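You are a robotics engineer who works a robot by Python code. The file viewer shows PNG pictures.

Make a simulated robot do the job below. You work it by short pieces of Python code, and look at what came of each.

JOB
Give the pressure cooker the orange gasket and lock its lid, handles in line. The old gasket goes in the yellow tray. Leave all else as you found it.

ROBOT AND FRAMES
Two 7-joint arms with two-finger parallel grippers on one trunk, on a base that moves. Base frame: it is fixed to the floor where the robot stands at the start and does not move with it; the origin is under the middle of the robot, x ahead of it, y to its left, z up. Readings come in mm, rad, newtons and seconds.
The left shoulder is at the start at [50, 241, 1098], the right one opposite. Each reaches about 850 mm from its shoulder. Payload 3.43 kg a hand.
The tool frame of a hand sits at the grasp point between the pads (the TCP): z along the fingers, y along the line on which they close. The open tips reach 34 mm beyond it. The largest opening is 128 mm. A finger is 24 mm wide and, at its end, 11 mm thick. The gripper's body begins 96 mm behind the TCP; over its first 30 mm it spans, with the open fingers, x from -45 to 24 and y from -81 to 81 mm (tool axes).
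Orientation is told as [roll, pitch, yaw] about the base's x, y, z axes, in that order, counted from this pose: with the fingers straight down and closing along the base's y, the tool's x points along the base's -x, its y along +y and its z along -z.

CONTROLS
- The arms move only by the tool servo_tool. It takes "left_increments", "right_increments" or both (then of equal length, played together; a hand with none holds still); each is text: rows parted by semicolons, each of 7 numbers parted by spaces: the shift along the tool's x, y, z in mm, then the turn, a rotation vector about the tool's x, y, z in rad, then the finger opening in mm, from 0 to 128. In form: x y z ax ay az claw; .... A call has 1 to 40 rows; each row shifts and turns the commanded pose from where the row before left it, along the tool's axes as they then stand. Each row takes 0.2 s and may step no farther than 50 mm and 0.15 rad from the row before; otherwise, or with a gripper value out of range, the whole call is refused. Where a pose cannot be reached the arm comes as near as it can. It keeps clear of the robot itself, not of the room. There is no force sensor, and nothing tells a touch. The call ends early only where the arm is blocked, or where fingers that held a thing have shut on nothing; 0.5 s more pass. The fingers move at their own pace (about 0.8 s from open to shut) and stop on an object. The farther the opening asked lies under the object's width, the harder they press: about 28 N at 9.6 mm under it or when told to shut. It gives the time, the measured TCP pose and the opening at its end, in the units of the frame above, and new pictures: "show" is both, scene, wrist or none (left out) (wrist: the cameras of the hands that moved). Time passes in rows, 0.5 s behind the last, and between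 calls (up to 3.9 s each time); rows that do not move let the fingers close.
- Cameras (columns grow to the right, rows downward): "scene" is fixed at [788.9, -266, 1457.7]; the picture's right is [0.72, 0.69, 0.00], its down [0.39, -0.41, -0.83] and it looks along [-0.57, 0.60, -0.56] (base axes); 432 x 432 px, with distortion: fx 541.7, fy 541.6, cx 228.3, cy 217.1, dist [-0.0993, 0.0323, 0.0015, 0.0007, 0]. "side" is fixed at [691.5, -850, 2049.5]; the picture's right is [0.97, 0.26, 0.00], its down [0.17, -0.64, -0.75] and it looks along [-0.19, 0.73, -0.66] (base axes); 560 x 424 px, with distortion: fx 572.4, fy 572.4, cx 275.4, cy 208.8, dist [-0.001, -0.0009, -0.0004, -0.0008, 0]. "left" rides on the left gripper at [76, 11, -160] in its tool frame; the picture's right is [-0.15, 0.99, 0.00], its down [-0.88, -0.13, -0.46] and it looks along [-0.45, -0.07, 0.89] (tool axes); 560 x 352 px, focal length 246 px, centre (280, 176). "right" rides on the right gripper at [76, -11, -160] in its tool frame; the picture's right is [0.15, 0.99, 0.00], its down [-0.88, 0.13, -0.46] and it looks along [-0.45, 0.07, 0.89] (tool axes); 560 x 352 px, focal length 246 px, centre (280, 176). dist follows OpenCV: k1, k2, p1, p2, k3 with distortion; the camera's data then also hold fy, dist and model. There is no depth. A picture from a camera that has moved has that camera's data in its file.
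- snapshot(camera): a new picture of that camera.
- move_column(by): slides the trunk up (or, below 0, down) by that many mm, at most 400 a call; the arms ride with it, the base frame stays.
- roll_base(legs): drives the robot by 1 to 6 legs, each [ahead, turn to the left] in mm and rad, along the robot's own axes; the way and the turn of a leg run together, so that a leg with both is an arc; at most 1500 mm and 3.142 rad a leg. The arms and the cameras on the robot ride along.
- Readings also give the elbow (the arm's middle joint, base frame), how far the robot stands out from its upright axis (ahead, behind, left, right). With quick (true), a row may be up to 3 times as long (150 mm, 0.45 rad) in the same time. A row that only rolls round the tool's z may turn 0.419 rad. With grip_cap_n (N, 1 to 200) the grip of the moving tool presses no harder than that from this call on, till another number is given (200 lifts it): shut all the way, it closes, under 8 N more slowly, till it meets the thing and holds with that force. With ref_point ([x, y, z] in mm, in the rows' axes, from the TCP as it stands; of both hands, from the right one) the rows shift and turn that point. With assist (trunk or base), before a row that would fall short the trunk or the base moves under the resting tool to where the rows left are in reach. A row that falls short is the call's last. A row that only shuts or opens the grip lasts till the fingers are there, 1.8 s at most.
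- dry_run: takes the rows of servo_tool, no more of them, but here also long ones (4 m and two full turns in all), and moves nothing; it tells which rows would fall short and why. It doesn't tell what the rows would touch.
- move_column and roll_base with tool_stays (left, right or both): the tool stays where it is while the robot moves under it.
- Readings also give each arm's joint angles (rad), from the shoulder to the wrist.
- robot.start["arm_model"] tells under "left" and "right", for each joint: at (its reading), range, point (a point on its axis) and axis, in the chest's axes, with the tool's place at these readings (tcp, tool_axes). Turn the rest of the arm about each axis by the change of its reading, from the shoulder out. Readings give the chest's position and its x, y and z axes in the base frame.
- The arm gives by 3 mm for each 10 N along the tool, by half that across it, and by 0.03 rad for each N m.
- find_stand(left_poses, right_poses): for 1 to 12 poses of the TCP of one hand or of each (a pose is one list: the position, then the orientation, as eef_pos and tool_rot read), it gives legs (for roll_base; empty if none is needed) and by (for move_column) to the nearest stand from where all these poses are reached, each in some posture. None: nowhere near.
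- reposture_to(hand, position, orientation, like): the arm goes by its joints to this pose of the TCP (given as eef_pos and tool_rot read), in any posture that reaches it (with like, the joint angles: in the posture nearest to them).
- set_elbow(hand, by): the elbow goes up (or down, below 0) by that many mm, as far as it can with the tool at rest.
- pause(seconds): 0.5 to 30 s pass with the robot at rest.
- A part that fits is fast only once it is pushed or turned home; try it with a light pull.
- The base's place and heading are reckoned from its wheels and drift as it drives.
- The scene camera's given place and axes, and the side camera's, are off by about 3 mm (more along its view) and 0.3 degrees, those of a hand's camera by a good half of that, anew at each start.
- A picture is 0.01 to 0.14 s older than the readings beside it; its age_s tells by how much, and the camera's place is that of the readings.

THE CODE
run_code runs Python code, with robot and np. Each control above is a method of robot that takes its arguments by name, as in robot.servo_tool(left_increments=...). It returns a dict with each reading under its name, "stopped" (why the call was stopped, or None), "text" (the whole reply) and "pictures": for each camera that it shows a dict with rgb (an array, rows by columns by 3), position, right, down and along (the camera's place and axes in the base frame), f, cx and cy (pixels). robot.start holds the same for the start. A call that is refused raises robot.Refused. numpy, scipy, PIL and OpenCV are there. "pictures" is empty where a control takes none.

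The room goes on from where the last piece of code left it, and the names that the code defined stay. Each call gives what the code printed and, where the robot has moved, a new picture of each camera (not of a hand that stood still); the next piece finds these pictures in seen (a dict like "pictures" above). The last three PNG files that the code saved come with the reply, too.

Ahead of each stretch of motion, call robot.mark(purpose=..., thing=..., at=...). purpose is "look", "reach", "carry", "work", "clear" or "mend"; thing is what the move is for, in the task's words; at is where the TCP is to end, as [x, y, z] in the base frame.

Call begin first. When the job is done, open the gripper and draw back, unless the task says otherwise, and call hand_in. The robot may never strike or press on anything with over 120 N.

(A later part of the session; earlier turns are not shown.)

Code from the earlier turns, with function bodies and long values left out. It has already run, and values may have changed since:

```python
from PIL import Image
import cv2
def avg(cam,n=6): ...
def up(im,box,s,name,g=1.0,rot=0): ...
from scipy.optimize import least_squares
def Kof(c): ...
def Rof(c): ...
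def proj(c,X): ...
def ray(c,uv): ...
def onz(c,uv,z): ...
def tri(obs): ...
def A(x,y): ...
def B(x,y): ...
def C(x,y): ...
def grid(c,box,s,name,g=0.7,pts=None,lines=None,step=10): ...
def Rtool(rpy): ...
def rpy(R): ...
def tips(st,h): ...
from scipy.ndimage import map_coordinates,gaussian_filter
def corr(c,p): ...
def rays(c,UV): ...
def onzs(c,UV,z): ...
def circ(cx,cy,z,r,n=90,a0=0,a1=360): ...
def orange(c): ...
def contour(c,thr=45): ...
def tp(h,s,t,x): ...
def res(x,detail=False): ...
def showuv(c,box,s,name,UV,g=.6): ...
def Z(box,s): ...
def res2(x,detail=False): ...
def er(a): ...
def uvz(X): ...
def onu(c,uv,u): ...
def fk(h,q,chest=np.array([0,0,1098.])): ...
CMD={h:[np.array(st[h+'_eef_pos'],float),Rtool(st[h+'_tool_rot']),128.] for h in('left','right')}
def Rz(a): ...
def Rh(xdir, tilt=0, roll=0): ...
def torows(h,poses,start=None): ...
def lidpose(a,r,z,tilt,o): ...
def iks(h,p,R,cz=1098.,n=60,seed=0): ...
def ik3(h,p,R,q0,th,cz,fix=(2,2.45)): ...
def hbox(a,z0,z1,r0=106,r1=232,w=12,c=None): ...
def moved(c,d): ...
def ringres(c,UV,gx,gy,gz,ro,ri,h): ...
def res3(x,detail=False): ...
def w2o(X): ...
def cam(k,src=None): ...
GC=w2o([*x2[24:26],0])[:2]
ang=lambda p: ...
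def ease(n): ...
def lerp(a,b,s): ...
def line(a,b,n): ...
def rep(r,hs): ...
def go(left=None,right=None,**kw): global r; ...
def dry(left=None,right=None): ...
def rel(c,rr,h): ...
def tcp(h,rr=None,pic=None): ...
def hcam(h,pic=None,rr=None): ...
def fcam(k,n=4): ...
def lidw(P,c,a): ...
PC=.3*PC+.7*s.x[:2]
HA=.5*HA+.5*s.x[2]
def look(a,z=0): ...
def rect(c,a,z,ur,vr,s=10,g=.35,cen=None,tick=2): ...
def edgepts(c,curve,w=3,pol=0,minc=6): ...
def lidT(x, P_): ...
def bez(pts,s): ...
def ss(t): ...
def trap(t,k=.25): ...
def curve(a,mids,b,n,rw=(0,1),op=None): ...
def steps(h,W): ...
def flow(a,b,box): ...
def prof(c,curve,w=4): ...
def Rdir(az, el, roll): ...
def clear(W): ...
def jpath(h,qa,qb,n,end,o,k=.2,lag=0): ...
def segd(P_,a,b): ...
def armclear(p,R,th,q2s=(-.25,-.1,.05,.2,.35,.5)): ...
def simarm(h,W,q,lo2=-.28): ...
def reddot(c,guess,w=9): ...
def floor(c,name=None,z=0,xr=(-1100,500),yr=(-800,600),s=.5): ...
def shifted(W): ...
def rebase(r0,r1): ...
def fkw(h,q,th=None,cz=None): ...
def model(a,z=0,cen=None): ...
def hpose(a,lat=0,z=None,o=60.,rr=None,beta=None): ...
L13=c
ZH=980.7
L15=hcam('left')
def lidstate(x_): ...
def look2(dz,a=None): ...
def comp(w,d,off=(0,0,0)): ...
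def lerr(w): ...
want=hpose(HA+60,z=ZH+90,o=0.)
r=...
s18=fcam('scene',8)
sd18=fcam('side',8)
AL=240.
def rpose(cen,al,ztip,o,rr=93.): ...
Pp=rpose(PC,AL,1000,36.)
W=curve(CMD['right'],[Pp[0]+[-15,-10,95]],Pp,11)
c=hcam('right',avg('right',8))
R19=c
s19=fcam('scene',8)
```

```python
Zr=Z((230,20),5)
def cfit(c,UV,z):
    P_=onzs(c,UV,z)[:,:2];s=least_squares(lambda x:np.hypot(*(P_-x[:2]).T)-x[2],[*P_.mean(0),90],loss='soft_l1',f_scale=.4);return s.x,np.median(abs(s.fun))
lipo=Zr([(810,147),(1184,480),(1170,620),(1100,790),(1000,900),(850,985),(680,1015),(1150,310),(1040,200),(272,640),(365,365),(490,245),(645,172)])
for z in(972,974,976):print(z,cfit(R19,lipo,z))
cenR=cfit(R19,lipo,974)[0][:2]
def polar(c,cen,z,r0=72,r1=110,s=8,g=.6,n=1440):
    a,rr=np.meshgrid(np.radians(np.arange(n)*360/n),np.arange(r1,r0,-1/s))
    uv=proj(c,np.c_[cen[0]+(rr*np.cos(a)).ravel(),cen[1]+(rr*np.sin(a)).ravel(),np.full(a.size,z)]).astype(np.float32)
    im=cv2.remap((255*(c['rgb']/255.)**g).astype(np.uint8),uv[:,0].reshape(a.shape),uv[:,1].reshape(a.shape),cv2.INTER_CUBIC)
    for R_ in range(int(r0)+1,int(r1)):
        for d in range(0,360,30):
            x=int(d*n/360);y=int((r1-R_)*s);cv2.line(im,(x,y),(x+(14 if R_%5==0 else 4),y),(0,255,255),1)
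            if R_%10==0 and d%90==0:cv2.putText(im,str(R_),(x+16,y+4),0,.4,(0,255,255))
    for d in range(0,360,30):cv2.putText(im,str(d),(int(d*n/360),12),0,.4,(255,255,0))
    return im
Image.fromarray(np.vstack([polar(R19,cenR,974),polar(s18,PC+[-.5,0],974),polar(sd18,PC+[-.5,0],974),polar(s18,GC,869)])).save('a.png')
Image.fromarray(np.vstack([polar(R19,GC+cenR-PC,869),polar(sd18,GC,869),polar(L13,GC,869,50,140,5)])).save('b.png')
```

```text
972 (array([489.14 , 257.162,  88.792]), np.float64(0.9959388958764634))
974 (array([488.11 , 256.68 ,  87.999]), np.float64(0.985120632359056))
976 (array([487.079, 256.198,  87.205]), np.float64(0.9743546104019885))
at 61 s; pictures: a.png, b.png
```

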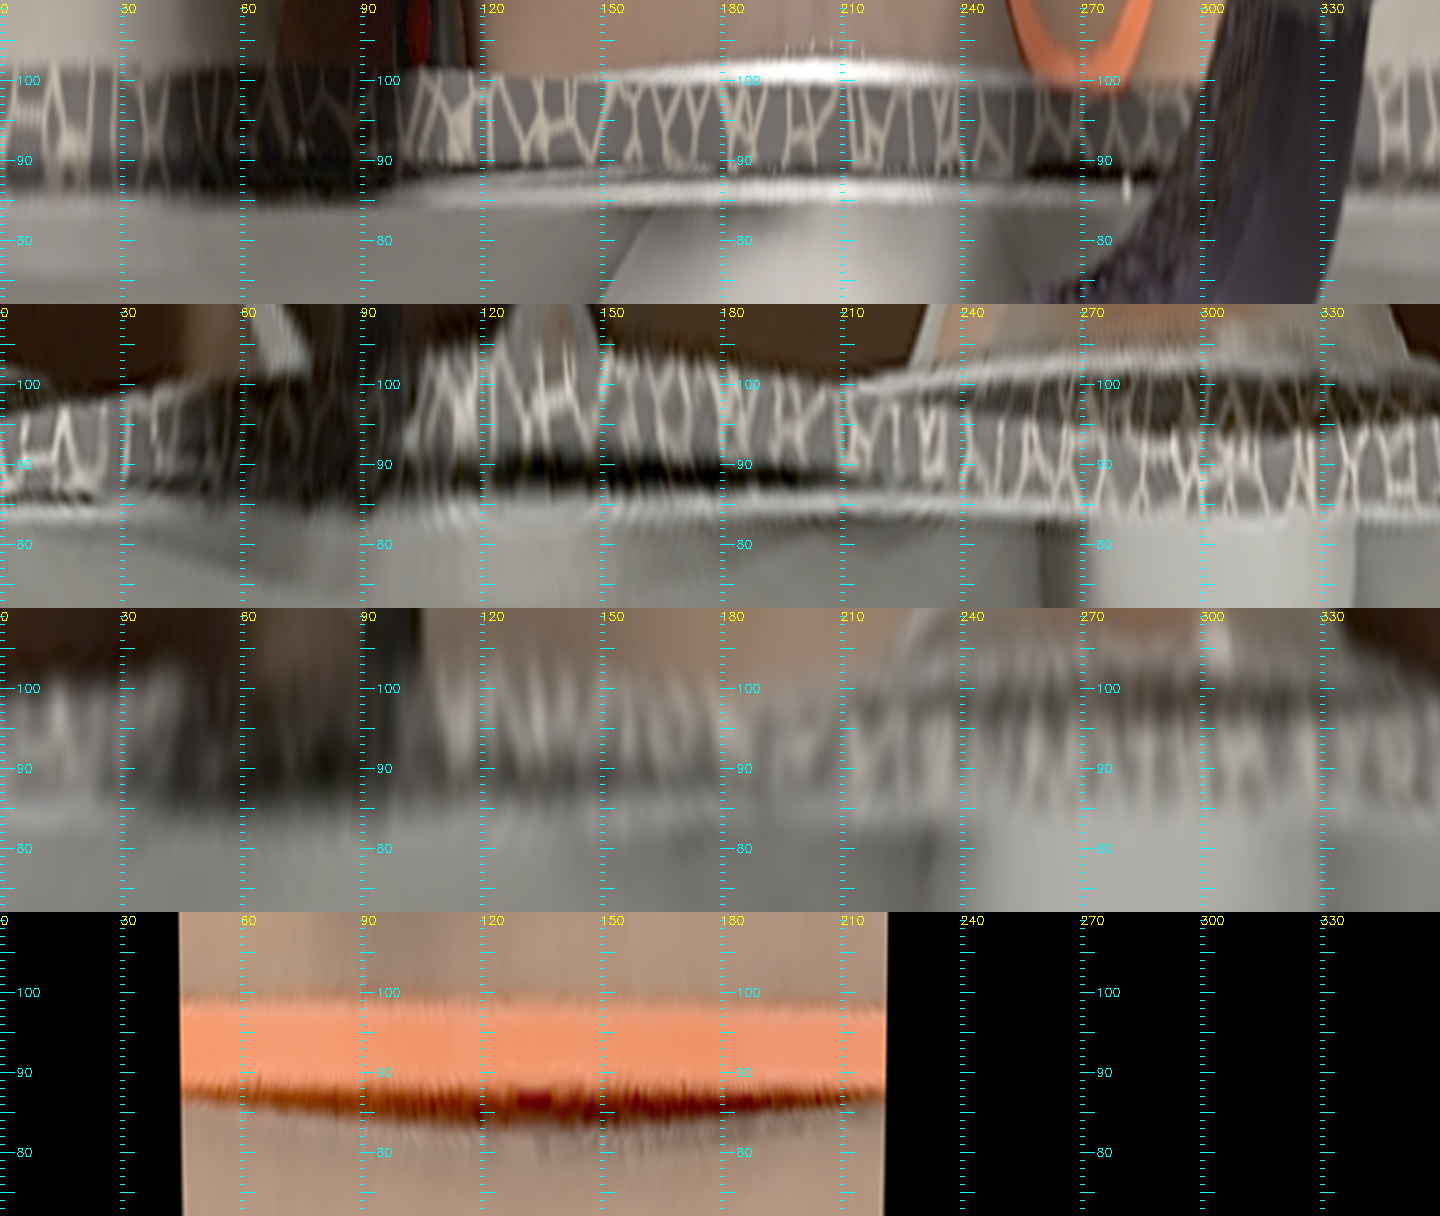

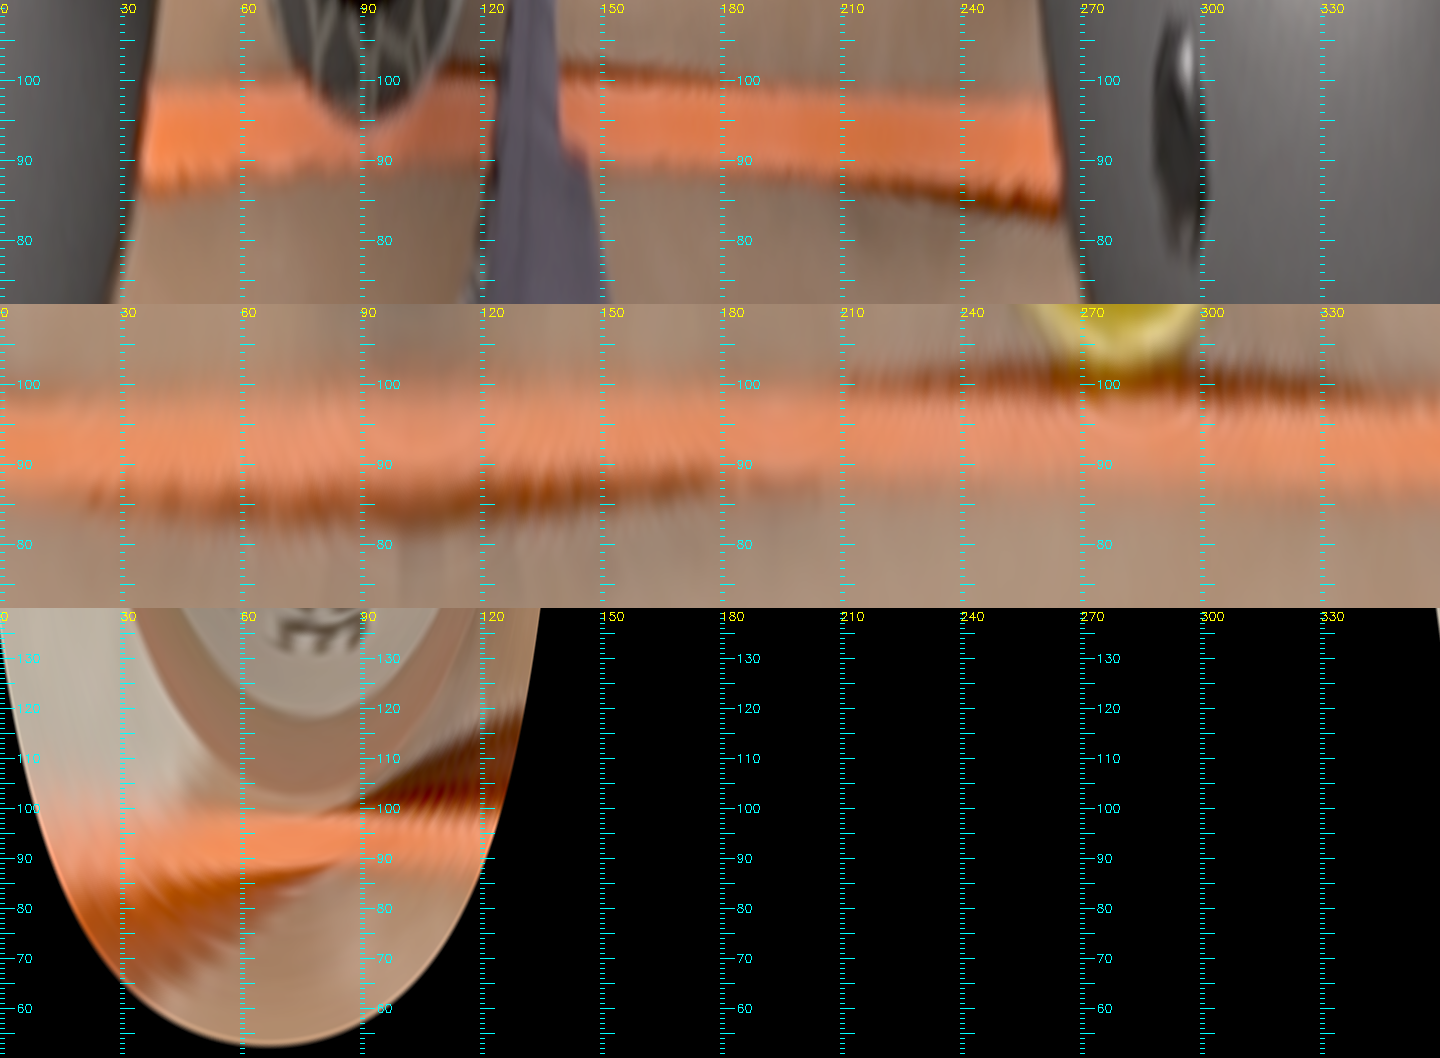

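```python
PR=np.array([486.9,256.8])
Pg=rpose(PR,AL,973.3,16.5,93.6);Pg[0]+=[-.5,.3,0]
robot.mark(purpose="reach",thing="old gasket",at=Pg[0].tolist())
a=CMD['right'];W=curve(a,[Pg[0]+[0,0,18]],Pg,7)
go(right=W)
c=hcam('right',avg('right',8));R20=c;r20=r;s20=fcam('scene',8)
grid(c,(235,100,335,200),10,'a.png',.5,pts=tips(r,'right'))
grid(s20,(250,250,320,320),14,'b.png',.5,pts=tips(r,'right'))
grid(fcam('side',8),(262,220,312,270),18,'c.png',.5,pts=tips(r,'right'))
```

```text
t 63.0 stopped None chest [-44.7, 14.5, 1224.0] []
right [ 438.8  176.3 1010.4] err [-0.8  0.3  3.1] rot err [ 0.001 -0.     0.001] open 16.9 q [1.646, -0.138, -1.62, 0.979, -1.477, 1.562, -1.342] elbow [334.6, -106.5, 1245.3]
at 63 s; pictures: scene, right, side, a.png, b.png, c.png
```

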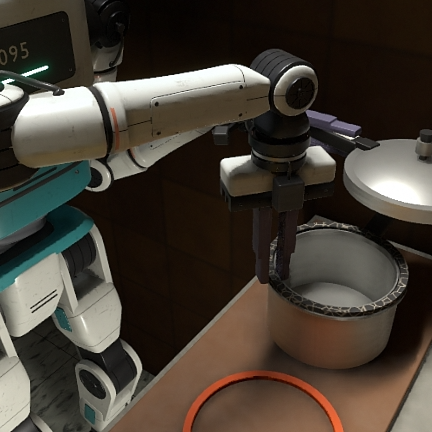

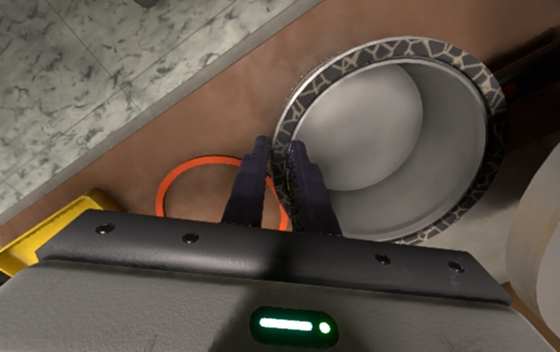

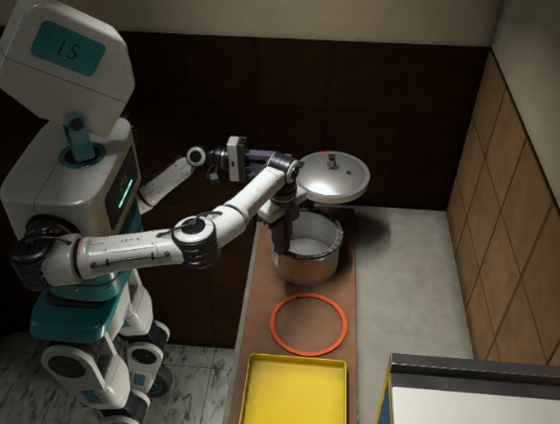

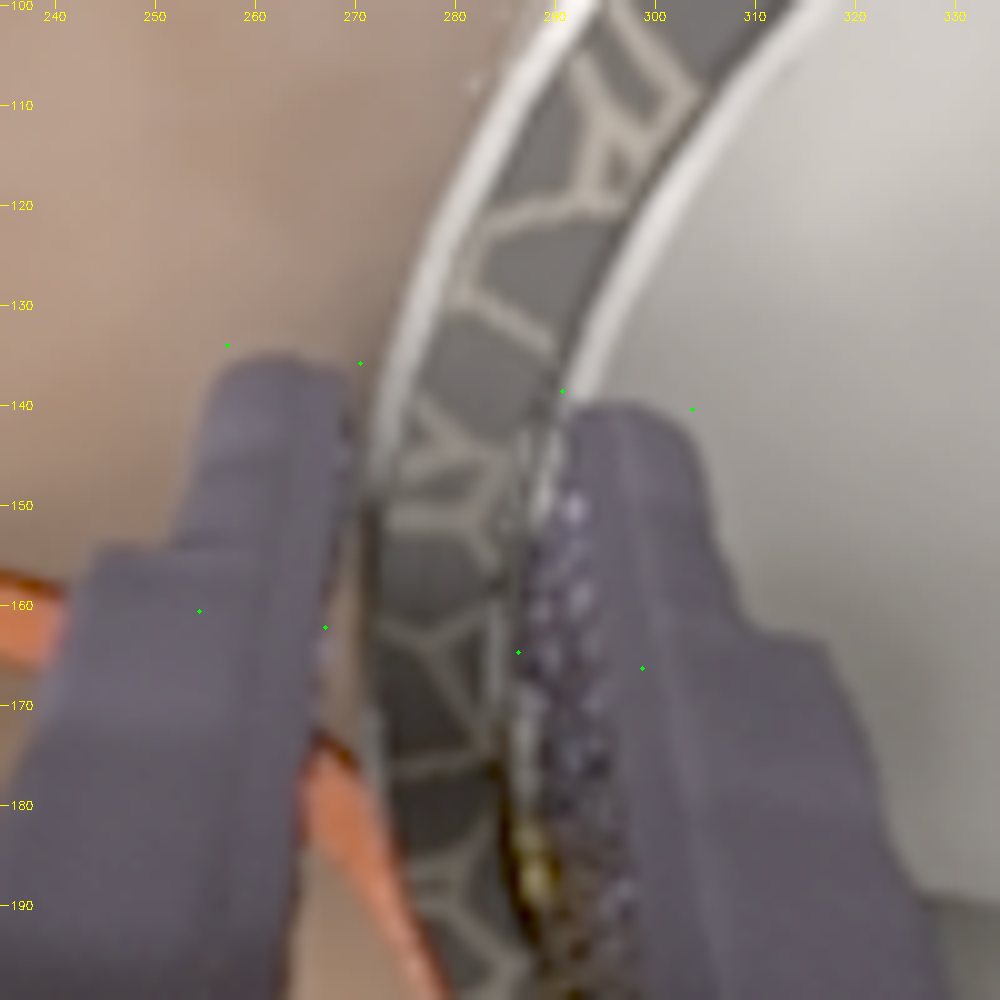

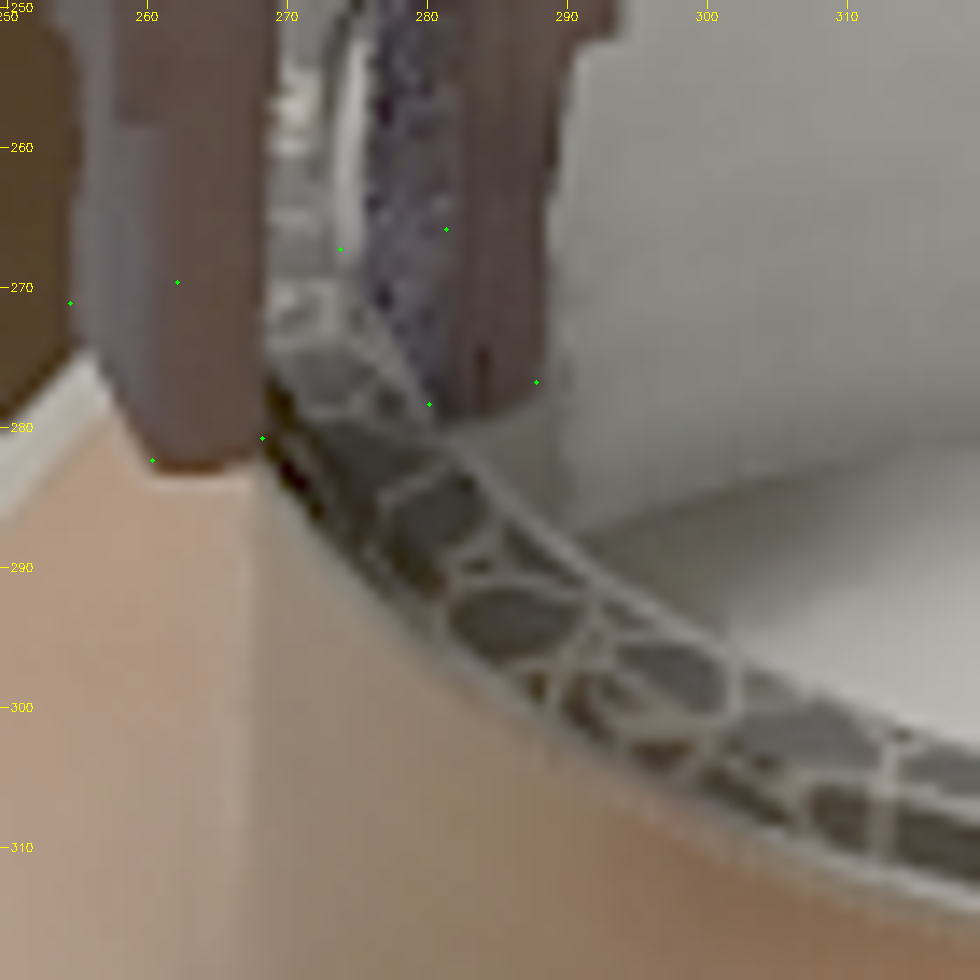

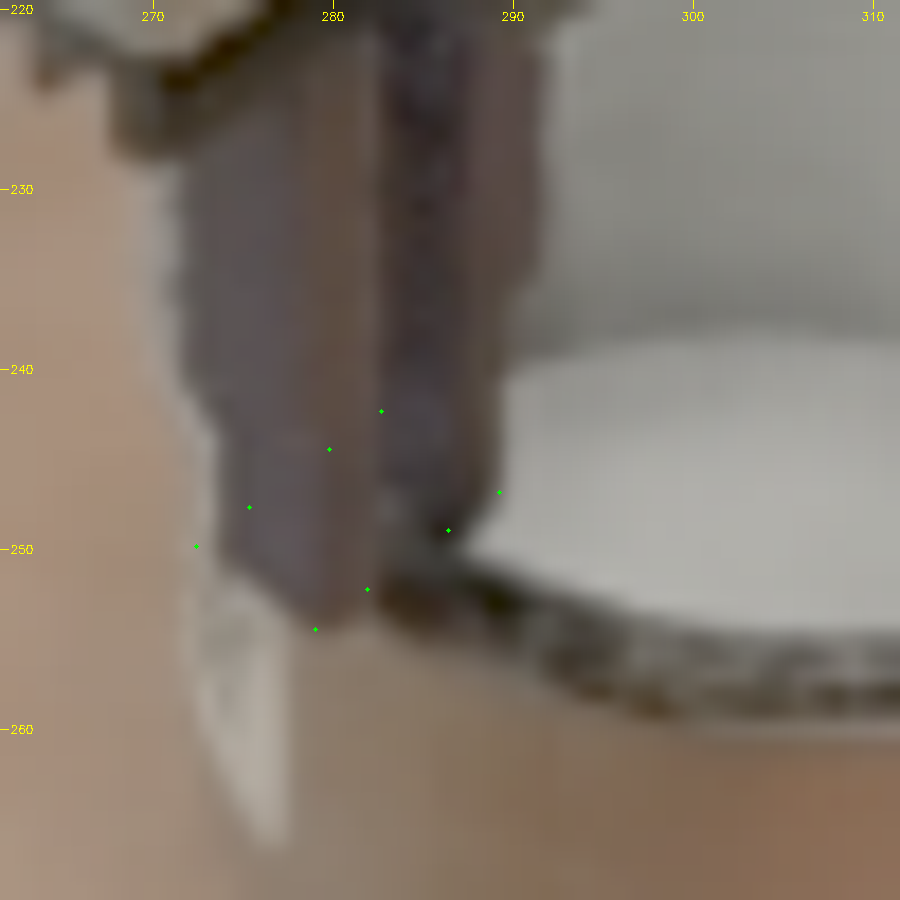

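```python
Pg2=[Pg[0]+[0,0,2.3]-0.7*er(AL),Pg[1],0.]
robot.mark(purpose="reach",thing="old gasket",at=Pg2[0].tolist())
go(right=[Pg2,Pg2,Pg2],grip_cap_n=18)
R21=hcam('right');r21=r
if 7<r['right_opening']<13 and r['stopped'] is None:
    Pu=[Pg2[0]+[0,0,25],Pg2[1],0.]
    robot.mark(purpose="carry",thing="old gasket",at=Pu[0].tolist())
    go(right=line(Pg2,Pu,5))
R22=hcam('right');s22=fcam('scene');print(r['left_opening'])
up(np.hstack([R21['rgb'][20:260,220:540],R22['rgb'][20:260,220:540]]),(0,0,640,240),2.8,'a.png',.6)
grid(s22,(240,190,432,380),5,'b.png',.6,lines=[circ(*PC,1003,98.2)],step=20)
```

```text
t 64.0 stopped None chest [-44.4, 14.6, 1224.0] []
right [ 439.6  177.2 1010.5] err [-0.3  0.6  0.9] rot err [-0.001  0.     0.001] open 9.3 q [1.646, -0.141, -1.62, 0.972, -1.477, 1.564, -1.342] elbow [335.0, -103.2, 1246.9]
t 65.2 stopped None chest [-44.3, 14.7, 1223.9] []
right [ 438.3  175.2 1033.3] err [-1.6 -1.4 -1.3] rot err [-0.001 -0.    -0.   ] open 9.2 q [1.686, -0.145, -1.595, 0.963, -1.454, 1.604, -1.347] elbow [328.8, -103.7, 1259.6]
24.2
at 65 s; pictures: scene, right, side, a.png, b.png
```

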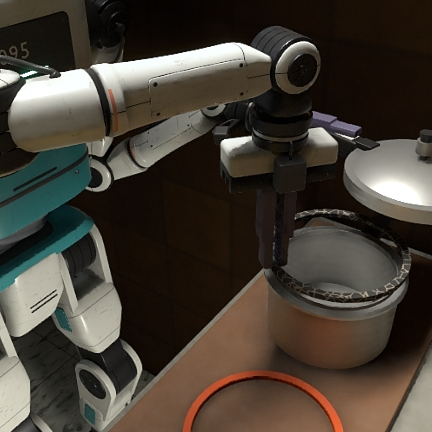

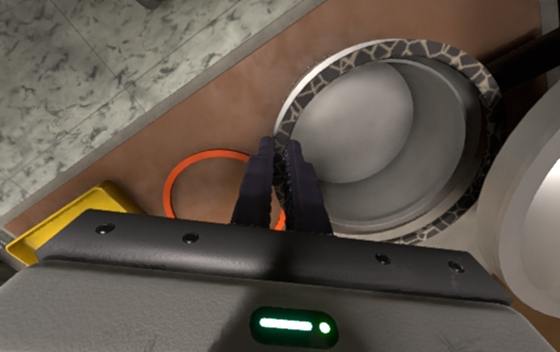

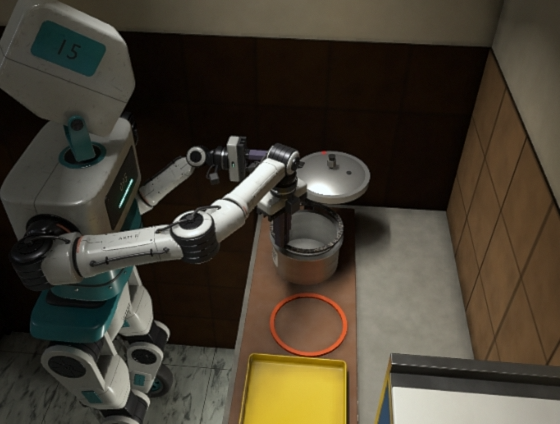

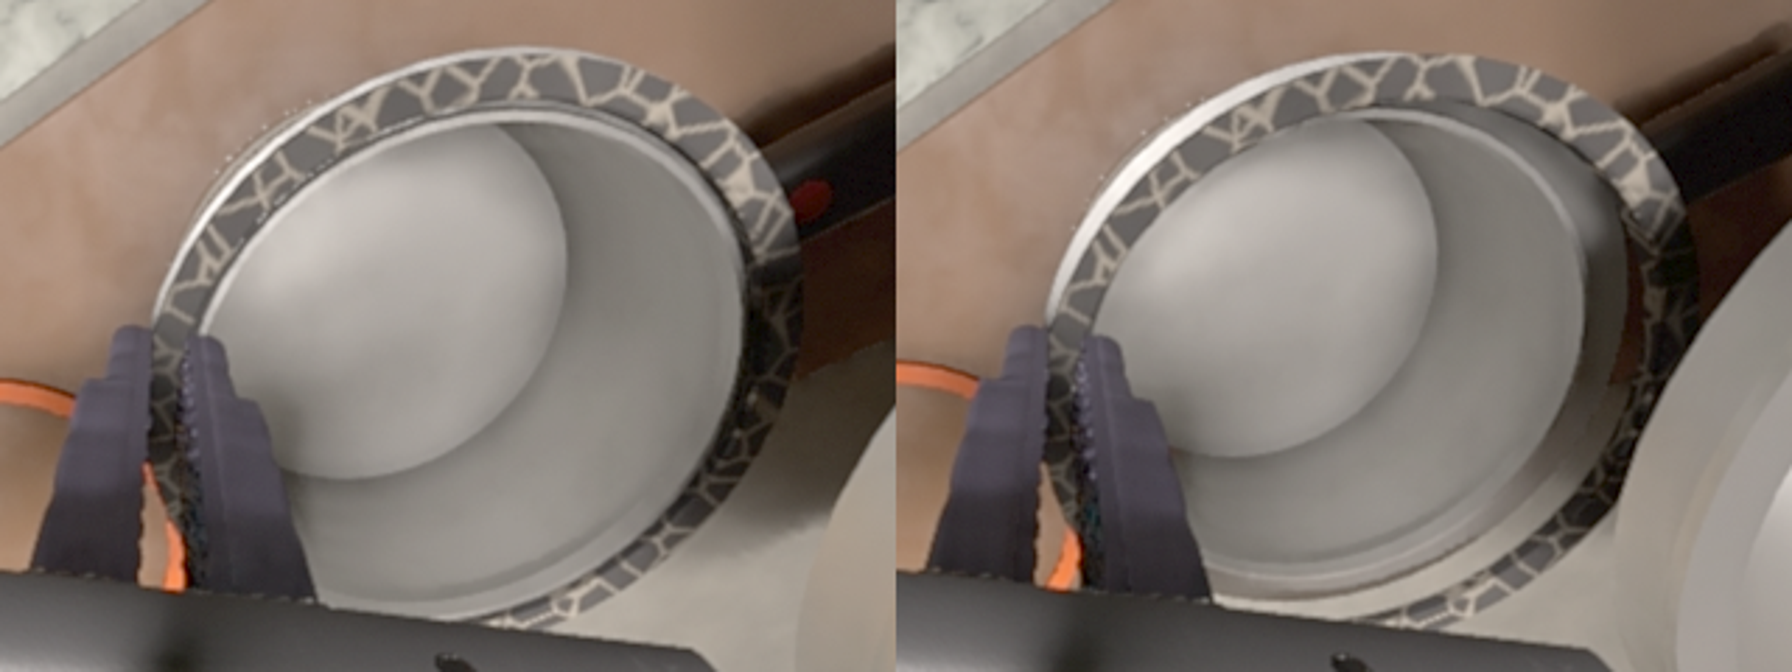

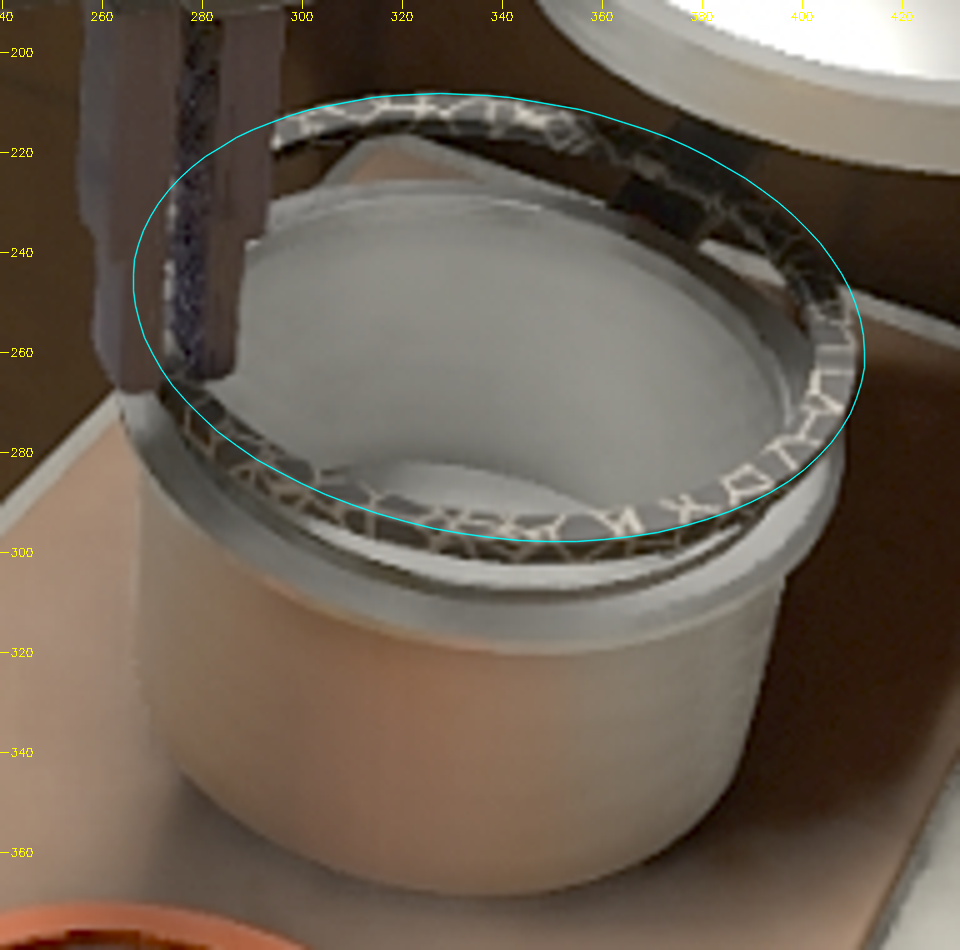

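```python
TC=np.array([562.,-191.])
Pt=rpose(TC,AL,905,0.)
a=CMD['right'];W=curve(a,[a[0]+[45,-200,12],Pt[0]+[-8,30,105]],Pt,18)
print(steps('right',W));print(np.array([[*(w[0][:2]-93*er(AL)[:2]),w[0][2]-37] for w in W]).round().tolist())
if dry(right=W+[rpose(TC,AL,865,0.)]):
    robot.mark(purpose="carry",thing="old gasket",at=Pt[0].tolist())
    go(right=W)
R23=hcam('right');sd23=fcam('side',8)
grid(R23,(180,0,560,260),4,'a.png',.7,step=20)
grid(sd23,(220,270,380,424),6,'b.png',.7,step=20)
```

```text
(np.float64(44.4), 0.0)
[[488.0, 252.0, 998.0], [491.0, 237.0, 999.0], [496.0, 213.0, 1000.0], [503.0, 178.0, 1001.0], [511.0, 134.0, 1002.0], [519.0, 91.0, 1002.0], [526.0, 48.0, 1001.0], [532.0, 8.0, 998.0], [538.0, -31.0, 994.0], [543.0, -66.0, 987.0], [548.0, -98.0, 979.0], [552.0, -127.0, 968.0], [555.0, -151.0, 954.0], [558.0, -170.0, 938.0], [560.0, -181.0, 924.0], [561.0, -187.0, 912.0], [562.0, -190.0, 905.0], [562.0, -191.0, 902.0]]
every row is in reach
t 69.1 stopped None chest [-44.2, 14.6, 1224.1] []
right [ 515.5 -271.3  941.4] err [0.  0.2 2.4] rot err [-0.     0.001 -0.   ] open 9.2 q [1.553, 1.002, -1.696, 1.48, -1.567, 1.431, -1.976] elbow [264.8, -434.1, 1217.8]
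at 69 s; pictures: scene, right, side, a.png, b.png
```

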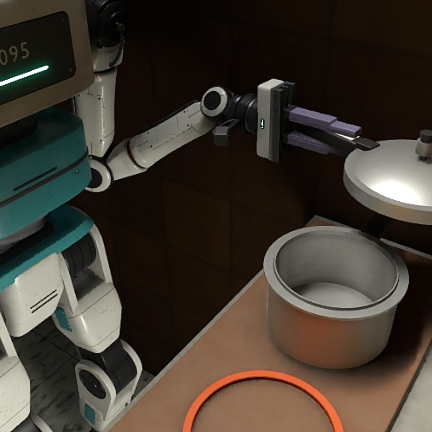

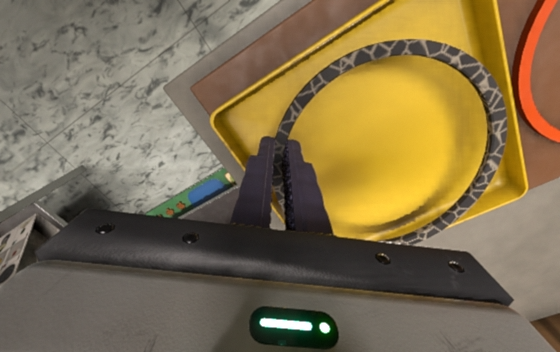

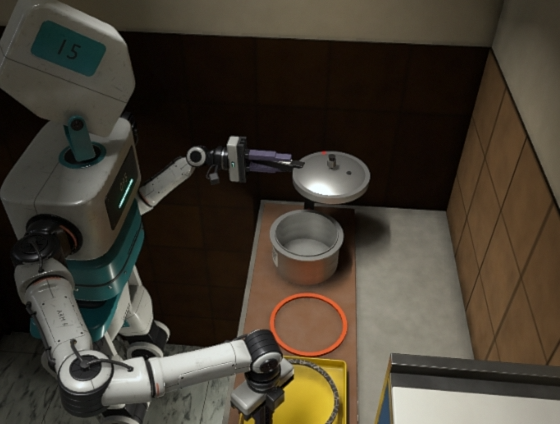

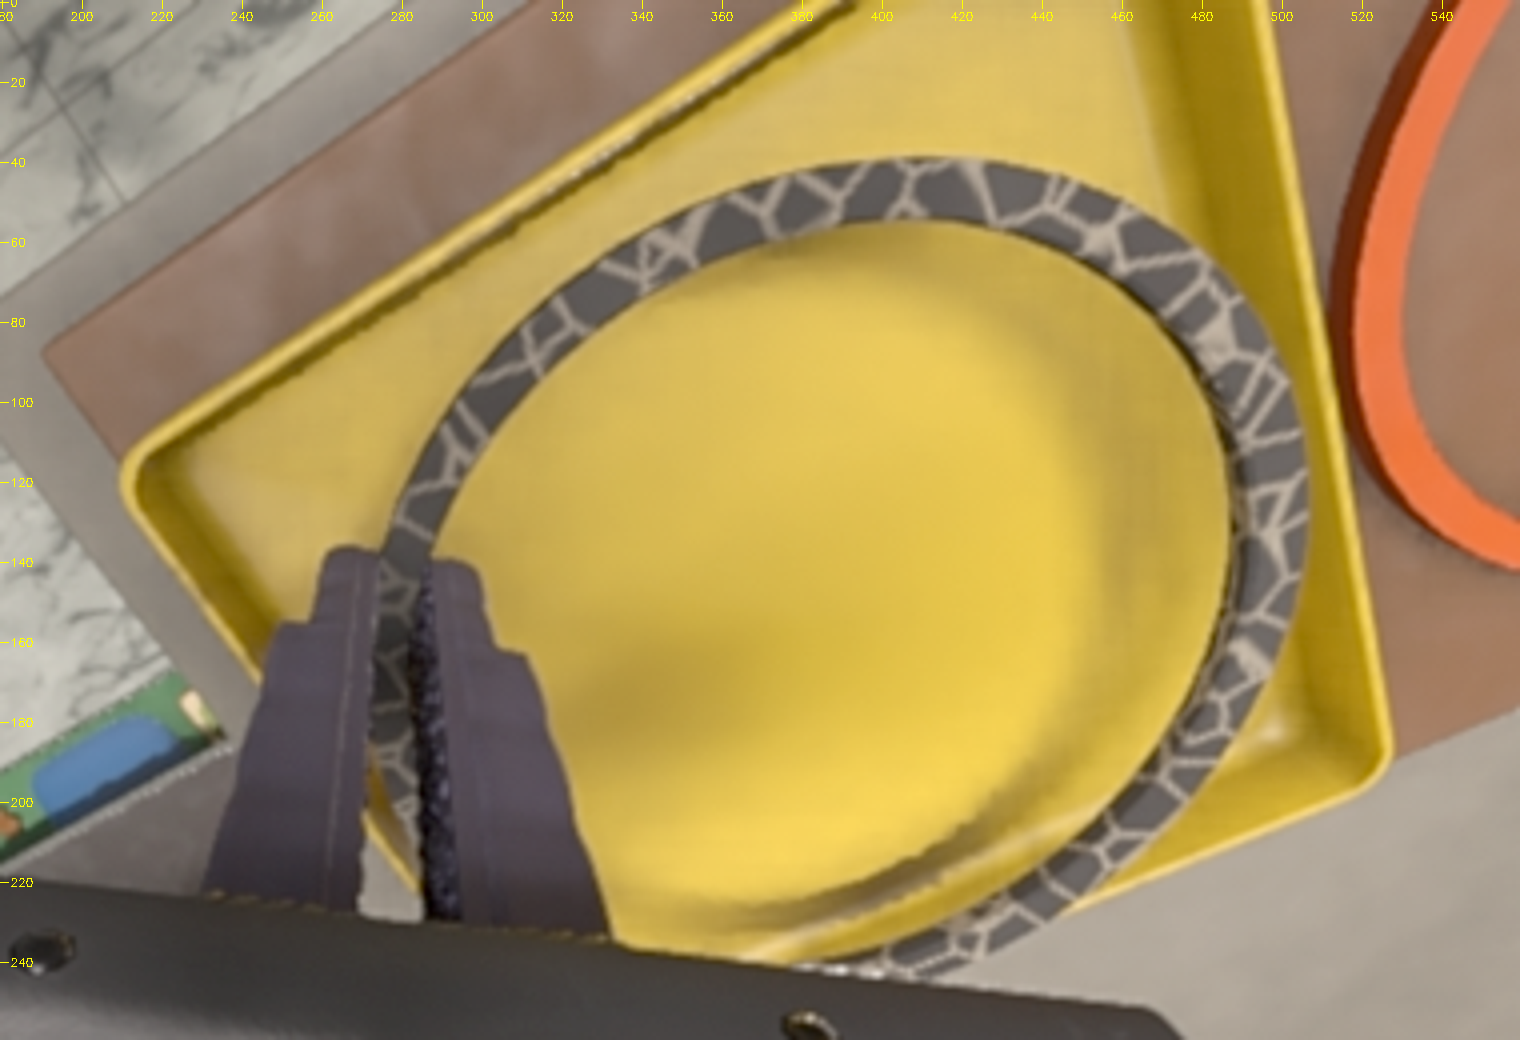

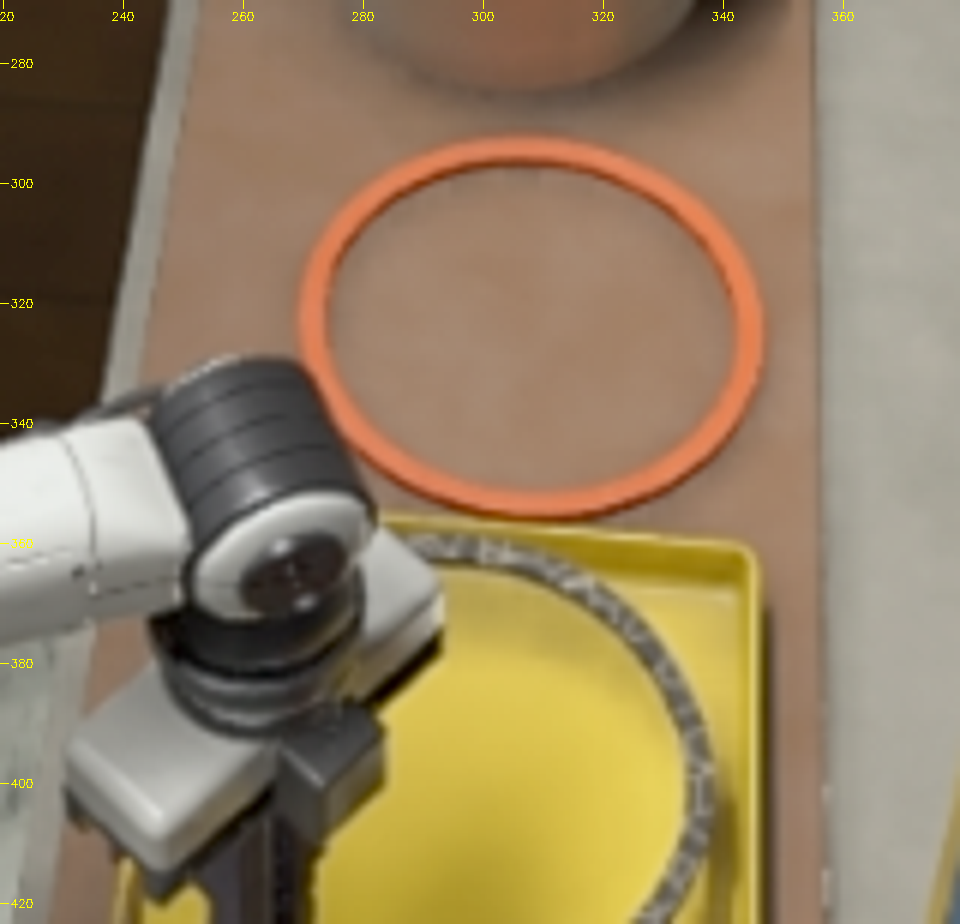

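```python
Zt=Z((180,0),4)
def tuv(P_): d=P_[:,:2]-TC;return np.c_[d@er(HA-90)[:2],d@er(HA)[:2]].round(1)
for z in(884,888,892):
    print(z,'rim outer',tuv(onzs(R23,Zt([(300,330),(700,72),(1275,20),(1380,680),(1300,818),(1100,898),(170,565),(400,865)]),z)).tolist())
for z in(862,866):
    print(z,'floor edge',tuv(onzs(R23,Zt([(1160,130),(1240,762),(900,890),(235,550)]),z)).tolist(),'mat corner',tuv(onzs(R23,Zt([(40,354),(1480,722)]),z)).tolist())
U=Zt([(1385,150),(1354,330),(1375,450),(1440,530),(1500,565),(1450,20)]);print([cfit(R23,U,z)[0] for z in(866,869,872)])
print(tuv(onzs(sd23,Z((220,270),6)([(762,600),(762,900),(500,523),(700,537)]),888)))
```

```text
884 rim outer [[-114.4, -61.3], [-113.5, 28.5], [-66.1, 123.0], [91.7, 122.6], [125.2, 99.1], [124.7, 46.9], [-87.3, -115.8], [13.7, -114.2]]
888 rim outer [[-114.6, -60.8], [-113.7, 27.4], [-67.2, 120.2], [87.8, 119.8], [120.6, 96.7], [120.1, 45.5], [-87.9, -114.3], [11.2, -112.7]]
892 rim outer [[-114.7, -60.3], [-113.9, 26.3], [-68.3, 117.3], [83.8, 116.9], [116.1, 94.3], [115.6, 44.0], [-88.6, -112.8], [8.7, -111.2]]
862 floor edge [[-52.4, 114.3], [120.9, 100.6], [114.7, 3.1], [-78.2, -107.7]] mat corner [[-140.2, -118.9], [142.1, 160.5]]
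866 floor edge [[-53.5, 111.9], [116.8, 98.4], [110.8, 2.6], [-79.0, -106.5]] mat corner [[-140.0, -117.5], [137.7, 157.3]]
[array([546.499,  50.194, 100.261]), array([545.206,  46.489,  98.991]), array([543.914,  42.784,  97.721])]
[[116.   88.6]
 [115.9 -36.3]
 [ 12.7 114.3]
 [ 91.7 115.1]]
at 69 s; pictures: none, as the robot has not moved
```

```python
TC2=TC+(1*er(HA-90)+4*er(HA))[:2]
Pd=rpose(TC2,AL,867.5,0.)
robot.mark(purpose="carry",thing="old gasket",at=Pd[0].tolist())
go(right=line(CMD['right'],Pd,6))
if r['stopped'] is None and r['right_eef_pos'][2]<908:
    robot.mark(purpose="clear",thing="old gasket",at=Pd[0].tolist())
    go(right=[[Pd[0],Pd[1],23.]])
    GR=np.array([543.5,43.])
    Po=rpose(GR,AL,884,26.)
    a=CMD['right'];W=curve(a,[a[0]+[0,0,75],Po[0]+[0,-5,75]],Po,13,op=lambda t:23. if t<.3 else 26.)
    print(np.array([[*tuv(w[0][None])[0],w[0][2]-34] for w in W]).round().tolist(),steps('right',W))
    robot.mark(purpose="reach",thing="orange gasket",at=Po[0].tolist())
    go(right=W)
R24=hcam('right',avg('right',6));r24=r
U=contour(R24,70);showuv(R24,(180,0,560,260),4,'a.png',U)
```

```text
t 70.6 stopped None chest [-44.7, 14.7, 1224.6] []
right [ 515.8 -265.2  904. ] err [-0.   2.2  2.5] rot err [ 0.    -0.001 -0.   ] open 9.2 q [1.482, 0.972, -1.71, 1.452, -1.595, 1.353, -1.97] elbow [271.3, -423.1, 1206.8]
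t 71.4 stopped None chest [-44.1, 14.6, 1223.8] []
right [ 516.6 -264.7  901.2] err [ 0.8  2.7 -0.3] rot err [-0.     0.001 -0.   ] open 23.4 q [1.48, 0.97, -1.712, 1.449, -1.597, 1.351, -1.97] elbow [272.0, -426.1, 1204.3]
[[-58.0, -68.0, 871.0], [-58.0, -66.0, 881.0], [-57.0, -56.0, 896.0], [-55.0, -34.0, 911.0], [-53.0, -6.0, 923.0], [-50.0, 28.0, 930.0], [-48.0, 62.0, 933.0], [-45.0, 96.0, 930.0], [-43.0, 126.0, 923.0], [-41.0, 148.0, 911.0], [-40.0, 158.0, 897.0], [-40.0, 162.0, 887.0], [-40.0, 162.0, 884.0]] (np.float64(35.1), 0.0)
t 74.5 stopped None chest [-42.9, 13.9, 1228.5] []
right [498.7 -38.8 919.5] err [ 1.7 -1.3  1.5] rot err [-0.001 -0.    -0.   ] open 26.3 q [1.489, 0.469, -1.677, 1.389, -1.618, 1.417, -1.529] elbow [345.6, -292.4, 1201.3]
at 74 s; pictures: scene, right, side, a.png
```

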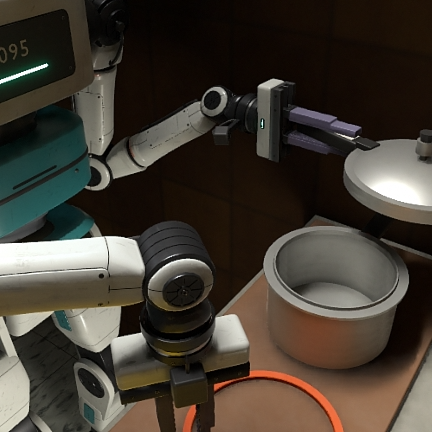

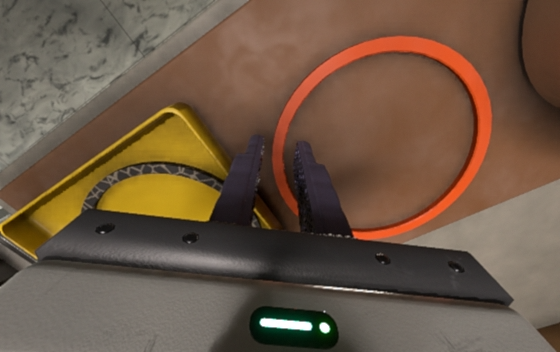

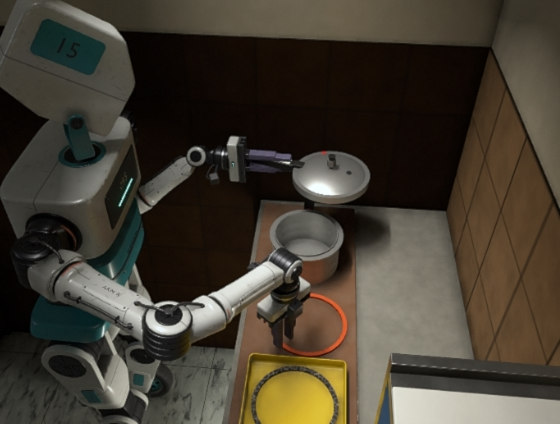

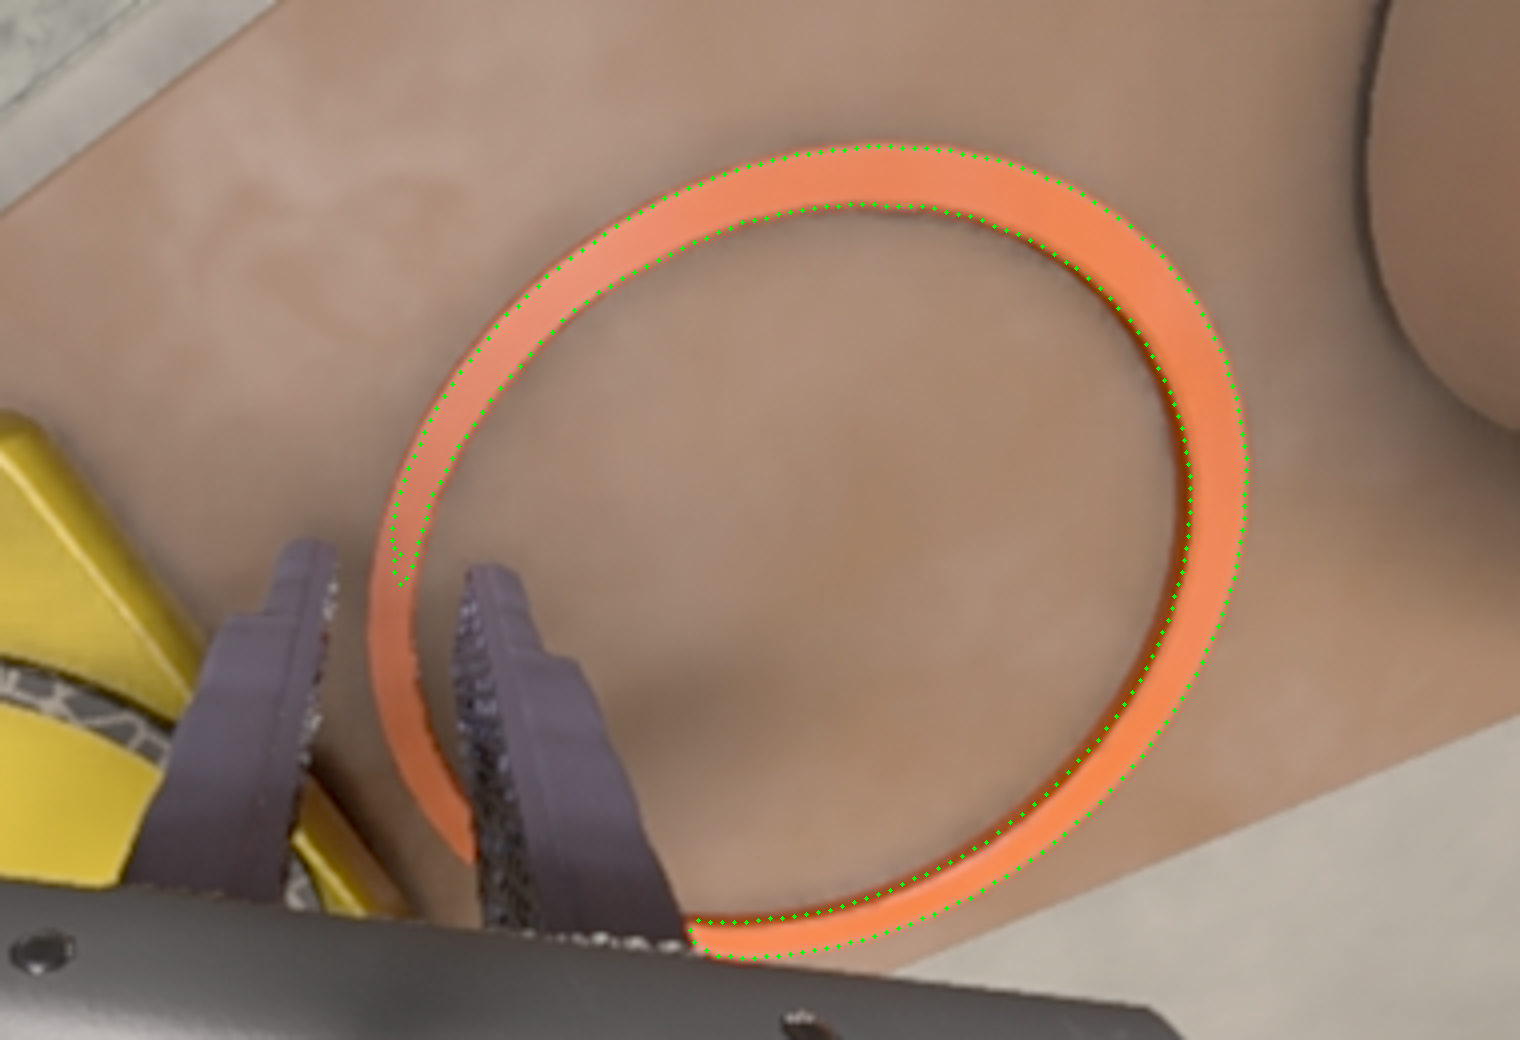

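```python
def cedge(c,curve,fun,w=4):
    g=gaussian_filter(fun(c['rgb'].astype(float)),.6);U=proj(c,curve);T=np.gradient(U,axis=0);N=np.c_[T[:,1],-T[:,0]];N/=np.linalg.norm(N,axis=1)[:,None]
    t=np.arange(-w,w+.01,.1);P_=U[:,None]+t[None,:,None]*N[:,None];pr=map_coordinates(g,[P_[...,1],P_[...,0]],order=3,mode='nearest');i=abs(np.gradient(pr,axis=1)).argmax(1)
    return P_[np.arange(len(U)),i][(i>0)&(i<len(t)-1)]
def ringfit(c,UV,x0,R_=98.2,tilt=False):
    d=rays(c,UV)
    def f(x):
        n=np.array([x[3],x[4],1.]) if tilt else np.array([0,0,1.]);t=((x[:3]-c['position'])@n)/(d@n);return np.linalg.norm(c['position']+d*t[:,None]-x[:3],axis=1)-R_
    s=least_squares(f,list(x0)+([0,0] if tilt else []),loss='soft_l1',f_scale=.3);return s.x,np.median(abs(s.fun))
red=lambda a:a[...,0]
def intool(c,X_): return (c['tcp'][1].T@(X_-c['tcp'][0])).round(2)
cen=R23['tcp'][0]-93*er(AL)+[0,0,-30.5]
U=cedge(R23,circ(*cen,98.2,120,5,225),red)
for tl in(0,1):x_,e=ringfit(R23,U,cen,tilt=tl);print('old',x_,e,intool(R23,x_[:3]))
U=cedge(R24,circ(*GR,870,98.2,150,-10,275),red)
for tl in(0,1):x_,e=ringfit(R24,U,[*GR,870],tilt=tl);print('orange',x_,e,intool(R24,x_[:3]))
print(R24['tcp'][0],CMD['right'][0])
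```

```text
old [ 562.244 -192.202  910.992] 0.24477794028030075 [-1.47 91.6  30.05]
old [ 562.379 -192.293  910.161    0.      -0.013] 0.1645641126723092 [-1.63 91.59 30.88]
orange [544.205  42.234 870.917] 0.06683495220404723 [ 0.76 92.63 48.18]
orange [544.184  42.279 870.799  -0.002   0.   ] 0.0615039379254938 [ 0.8  92.66 48.3 ]
[498.497 -38.281 919.19 ] [497.   -37.54 918.  ]
at 74 s; pictures: none, as the robot has not moved
```

```python
GR=np.array([544.2,42.3])
Pq=rpose(GR,AL,867.2,22.,92.2);Pq[0]+=[-1.0,.5,-.8]
robot.mark(purpose="reach",thing="orange gasket",at=Pq[0].tolist())
go(right=line(CMD['right'],Pq,4)+[[Pq[0],Pq[1],0.]])
R25=hcam('right')
def orfit(c,a0=-10,a1=215):
    cen=c['tcp'][0]-92*er(AL)+[0,0,-30.3];U=cedge(c,circ(*cen,98.2,150,a0,a1),lambda a:a[...,0]-a[...,2],5);x_,e=ringfit(c,U,cen,tilt=1);print('orange',x_,round(e,2),intool(c,x_[:3]));return x_
orfit(R25,5)
if 7<r['right_opening']<13:
    Ph=rpose(PR,AL,976.5+14,0.,92.)
    a=CMD['right'];W=curve(a,[a[0]+[0,-5,175],Ph[0]+[22,-90,50]],Ph,17)
    print(steps('right',W),np.array([[np.linalg.norm(w[0][:2]-92*er(AL)[:2]-PR)-198.5,w[0][2]-36.5] for w in W]).round().tolist())
```

```text
t 76.5 stopped None chest [-42.9, 13.8, 1228.5] []
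right [498.6 -37.1 902. ] err [ 1.5 -0.1  1.6] rot err [ 0.002 -0.001  0.002] open 9.2 q [1.459, 0.466, -1.688, 1.381, -1.639, 1.388, -1.529] elbow [342.1, -288.8, 1192.5]
orange [545.827  42.038 871.134  -0.001  -0.005] 0.06 [-1.43 92.   31.24]
(np.float64(28.2), 0.0) [[23.0, 869.0], [23.0, 883.0], [21.0, 904.0], [17.0, 930.0], [7.0, 957.0], [-6.0, 978.0], [-22.0, 995.0], [-41.0, 1006.0], [-62.0, 1013.0], [-84.0, 1017.0], [-108.0, 1016.0], [-132.0, 1013.0], [-155.0, 1007.0], [-175.0, 999.0], [-188.0, 993.0], [-196.0, 989.0], [-198.0, 988.0]]
at 77 s; pictures: scene, right, side
```

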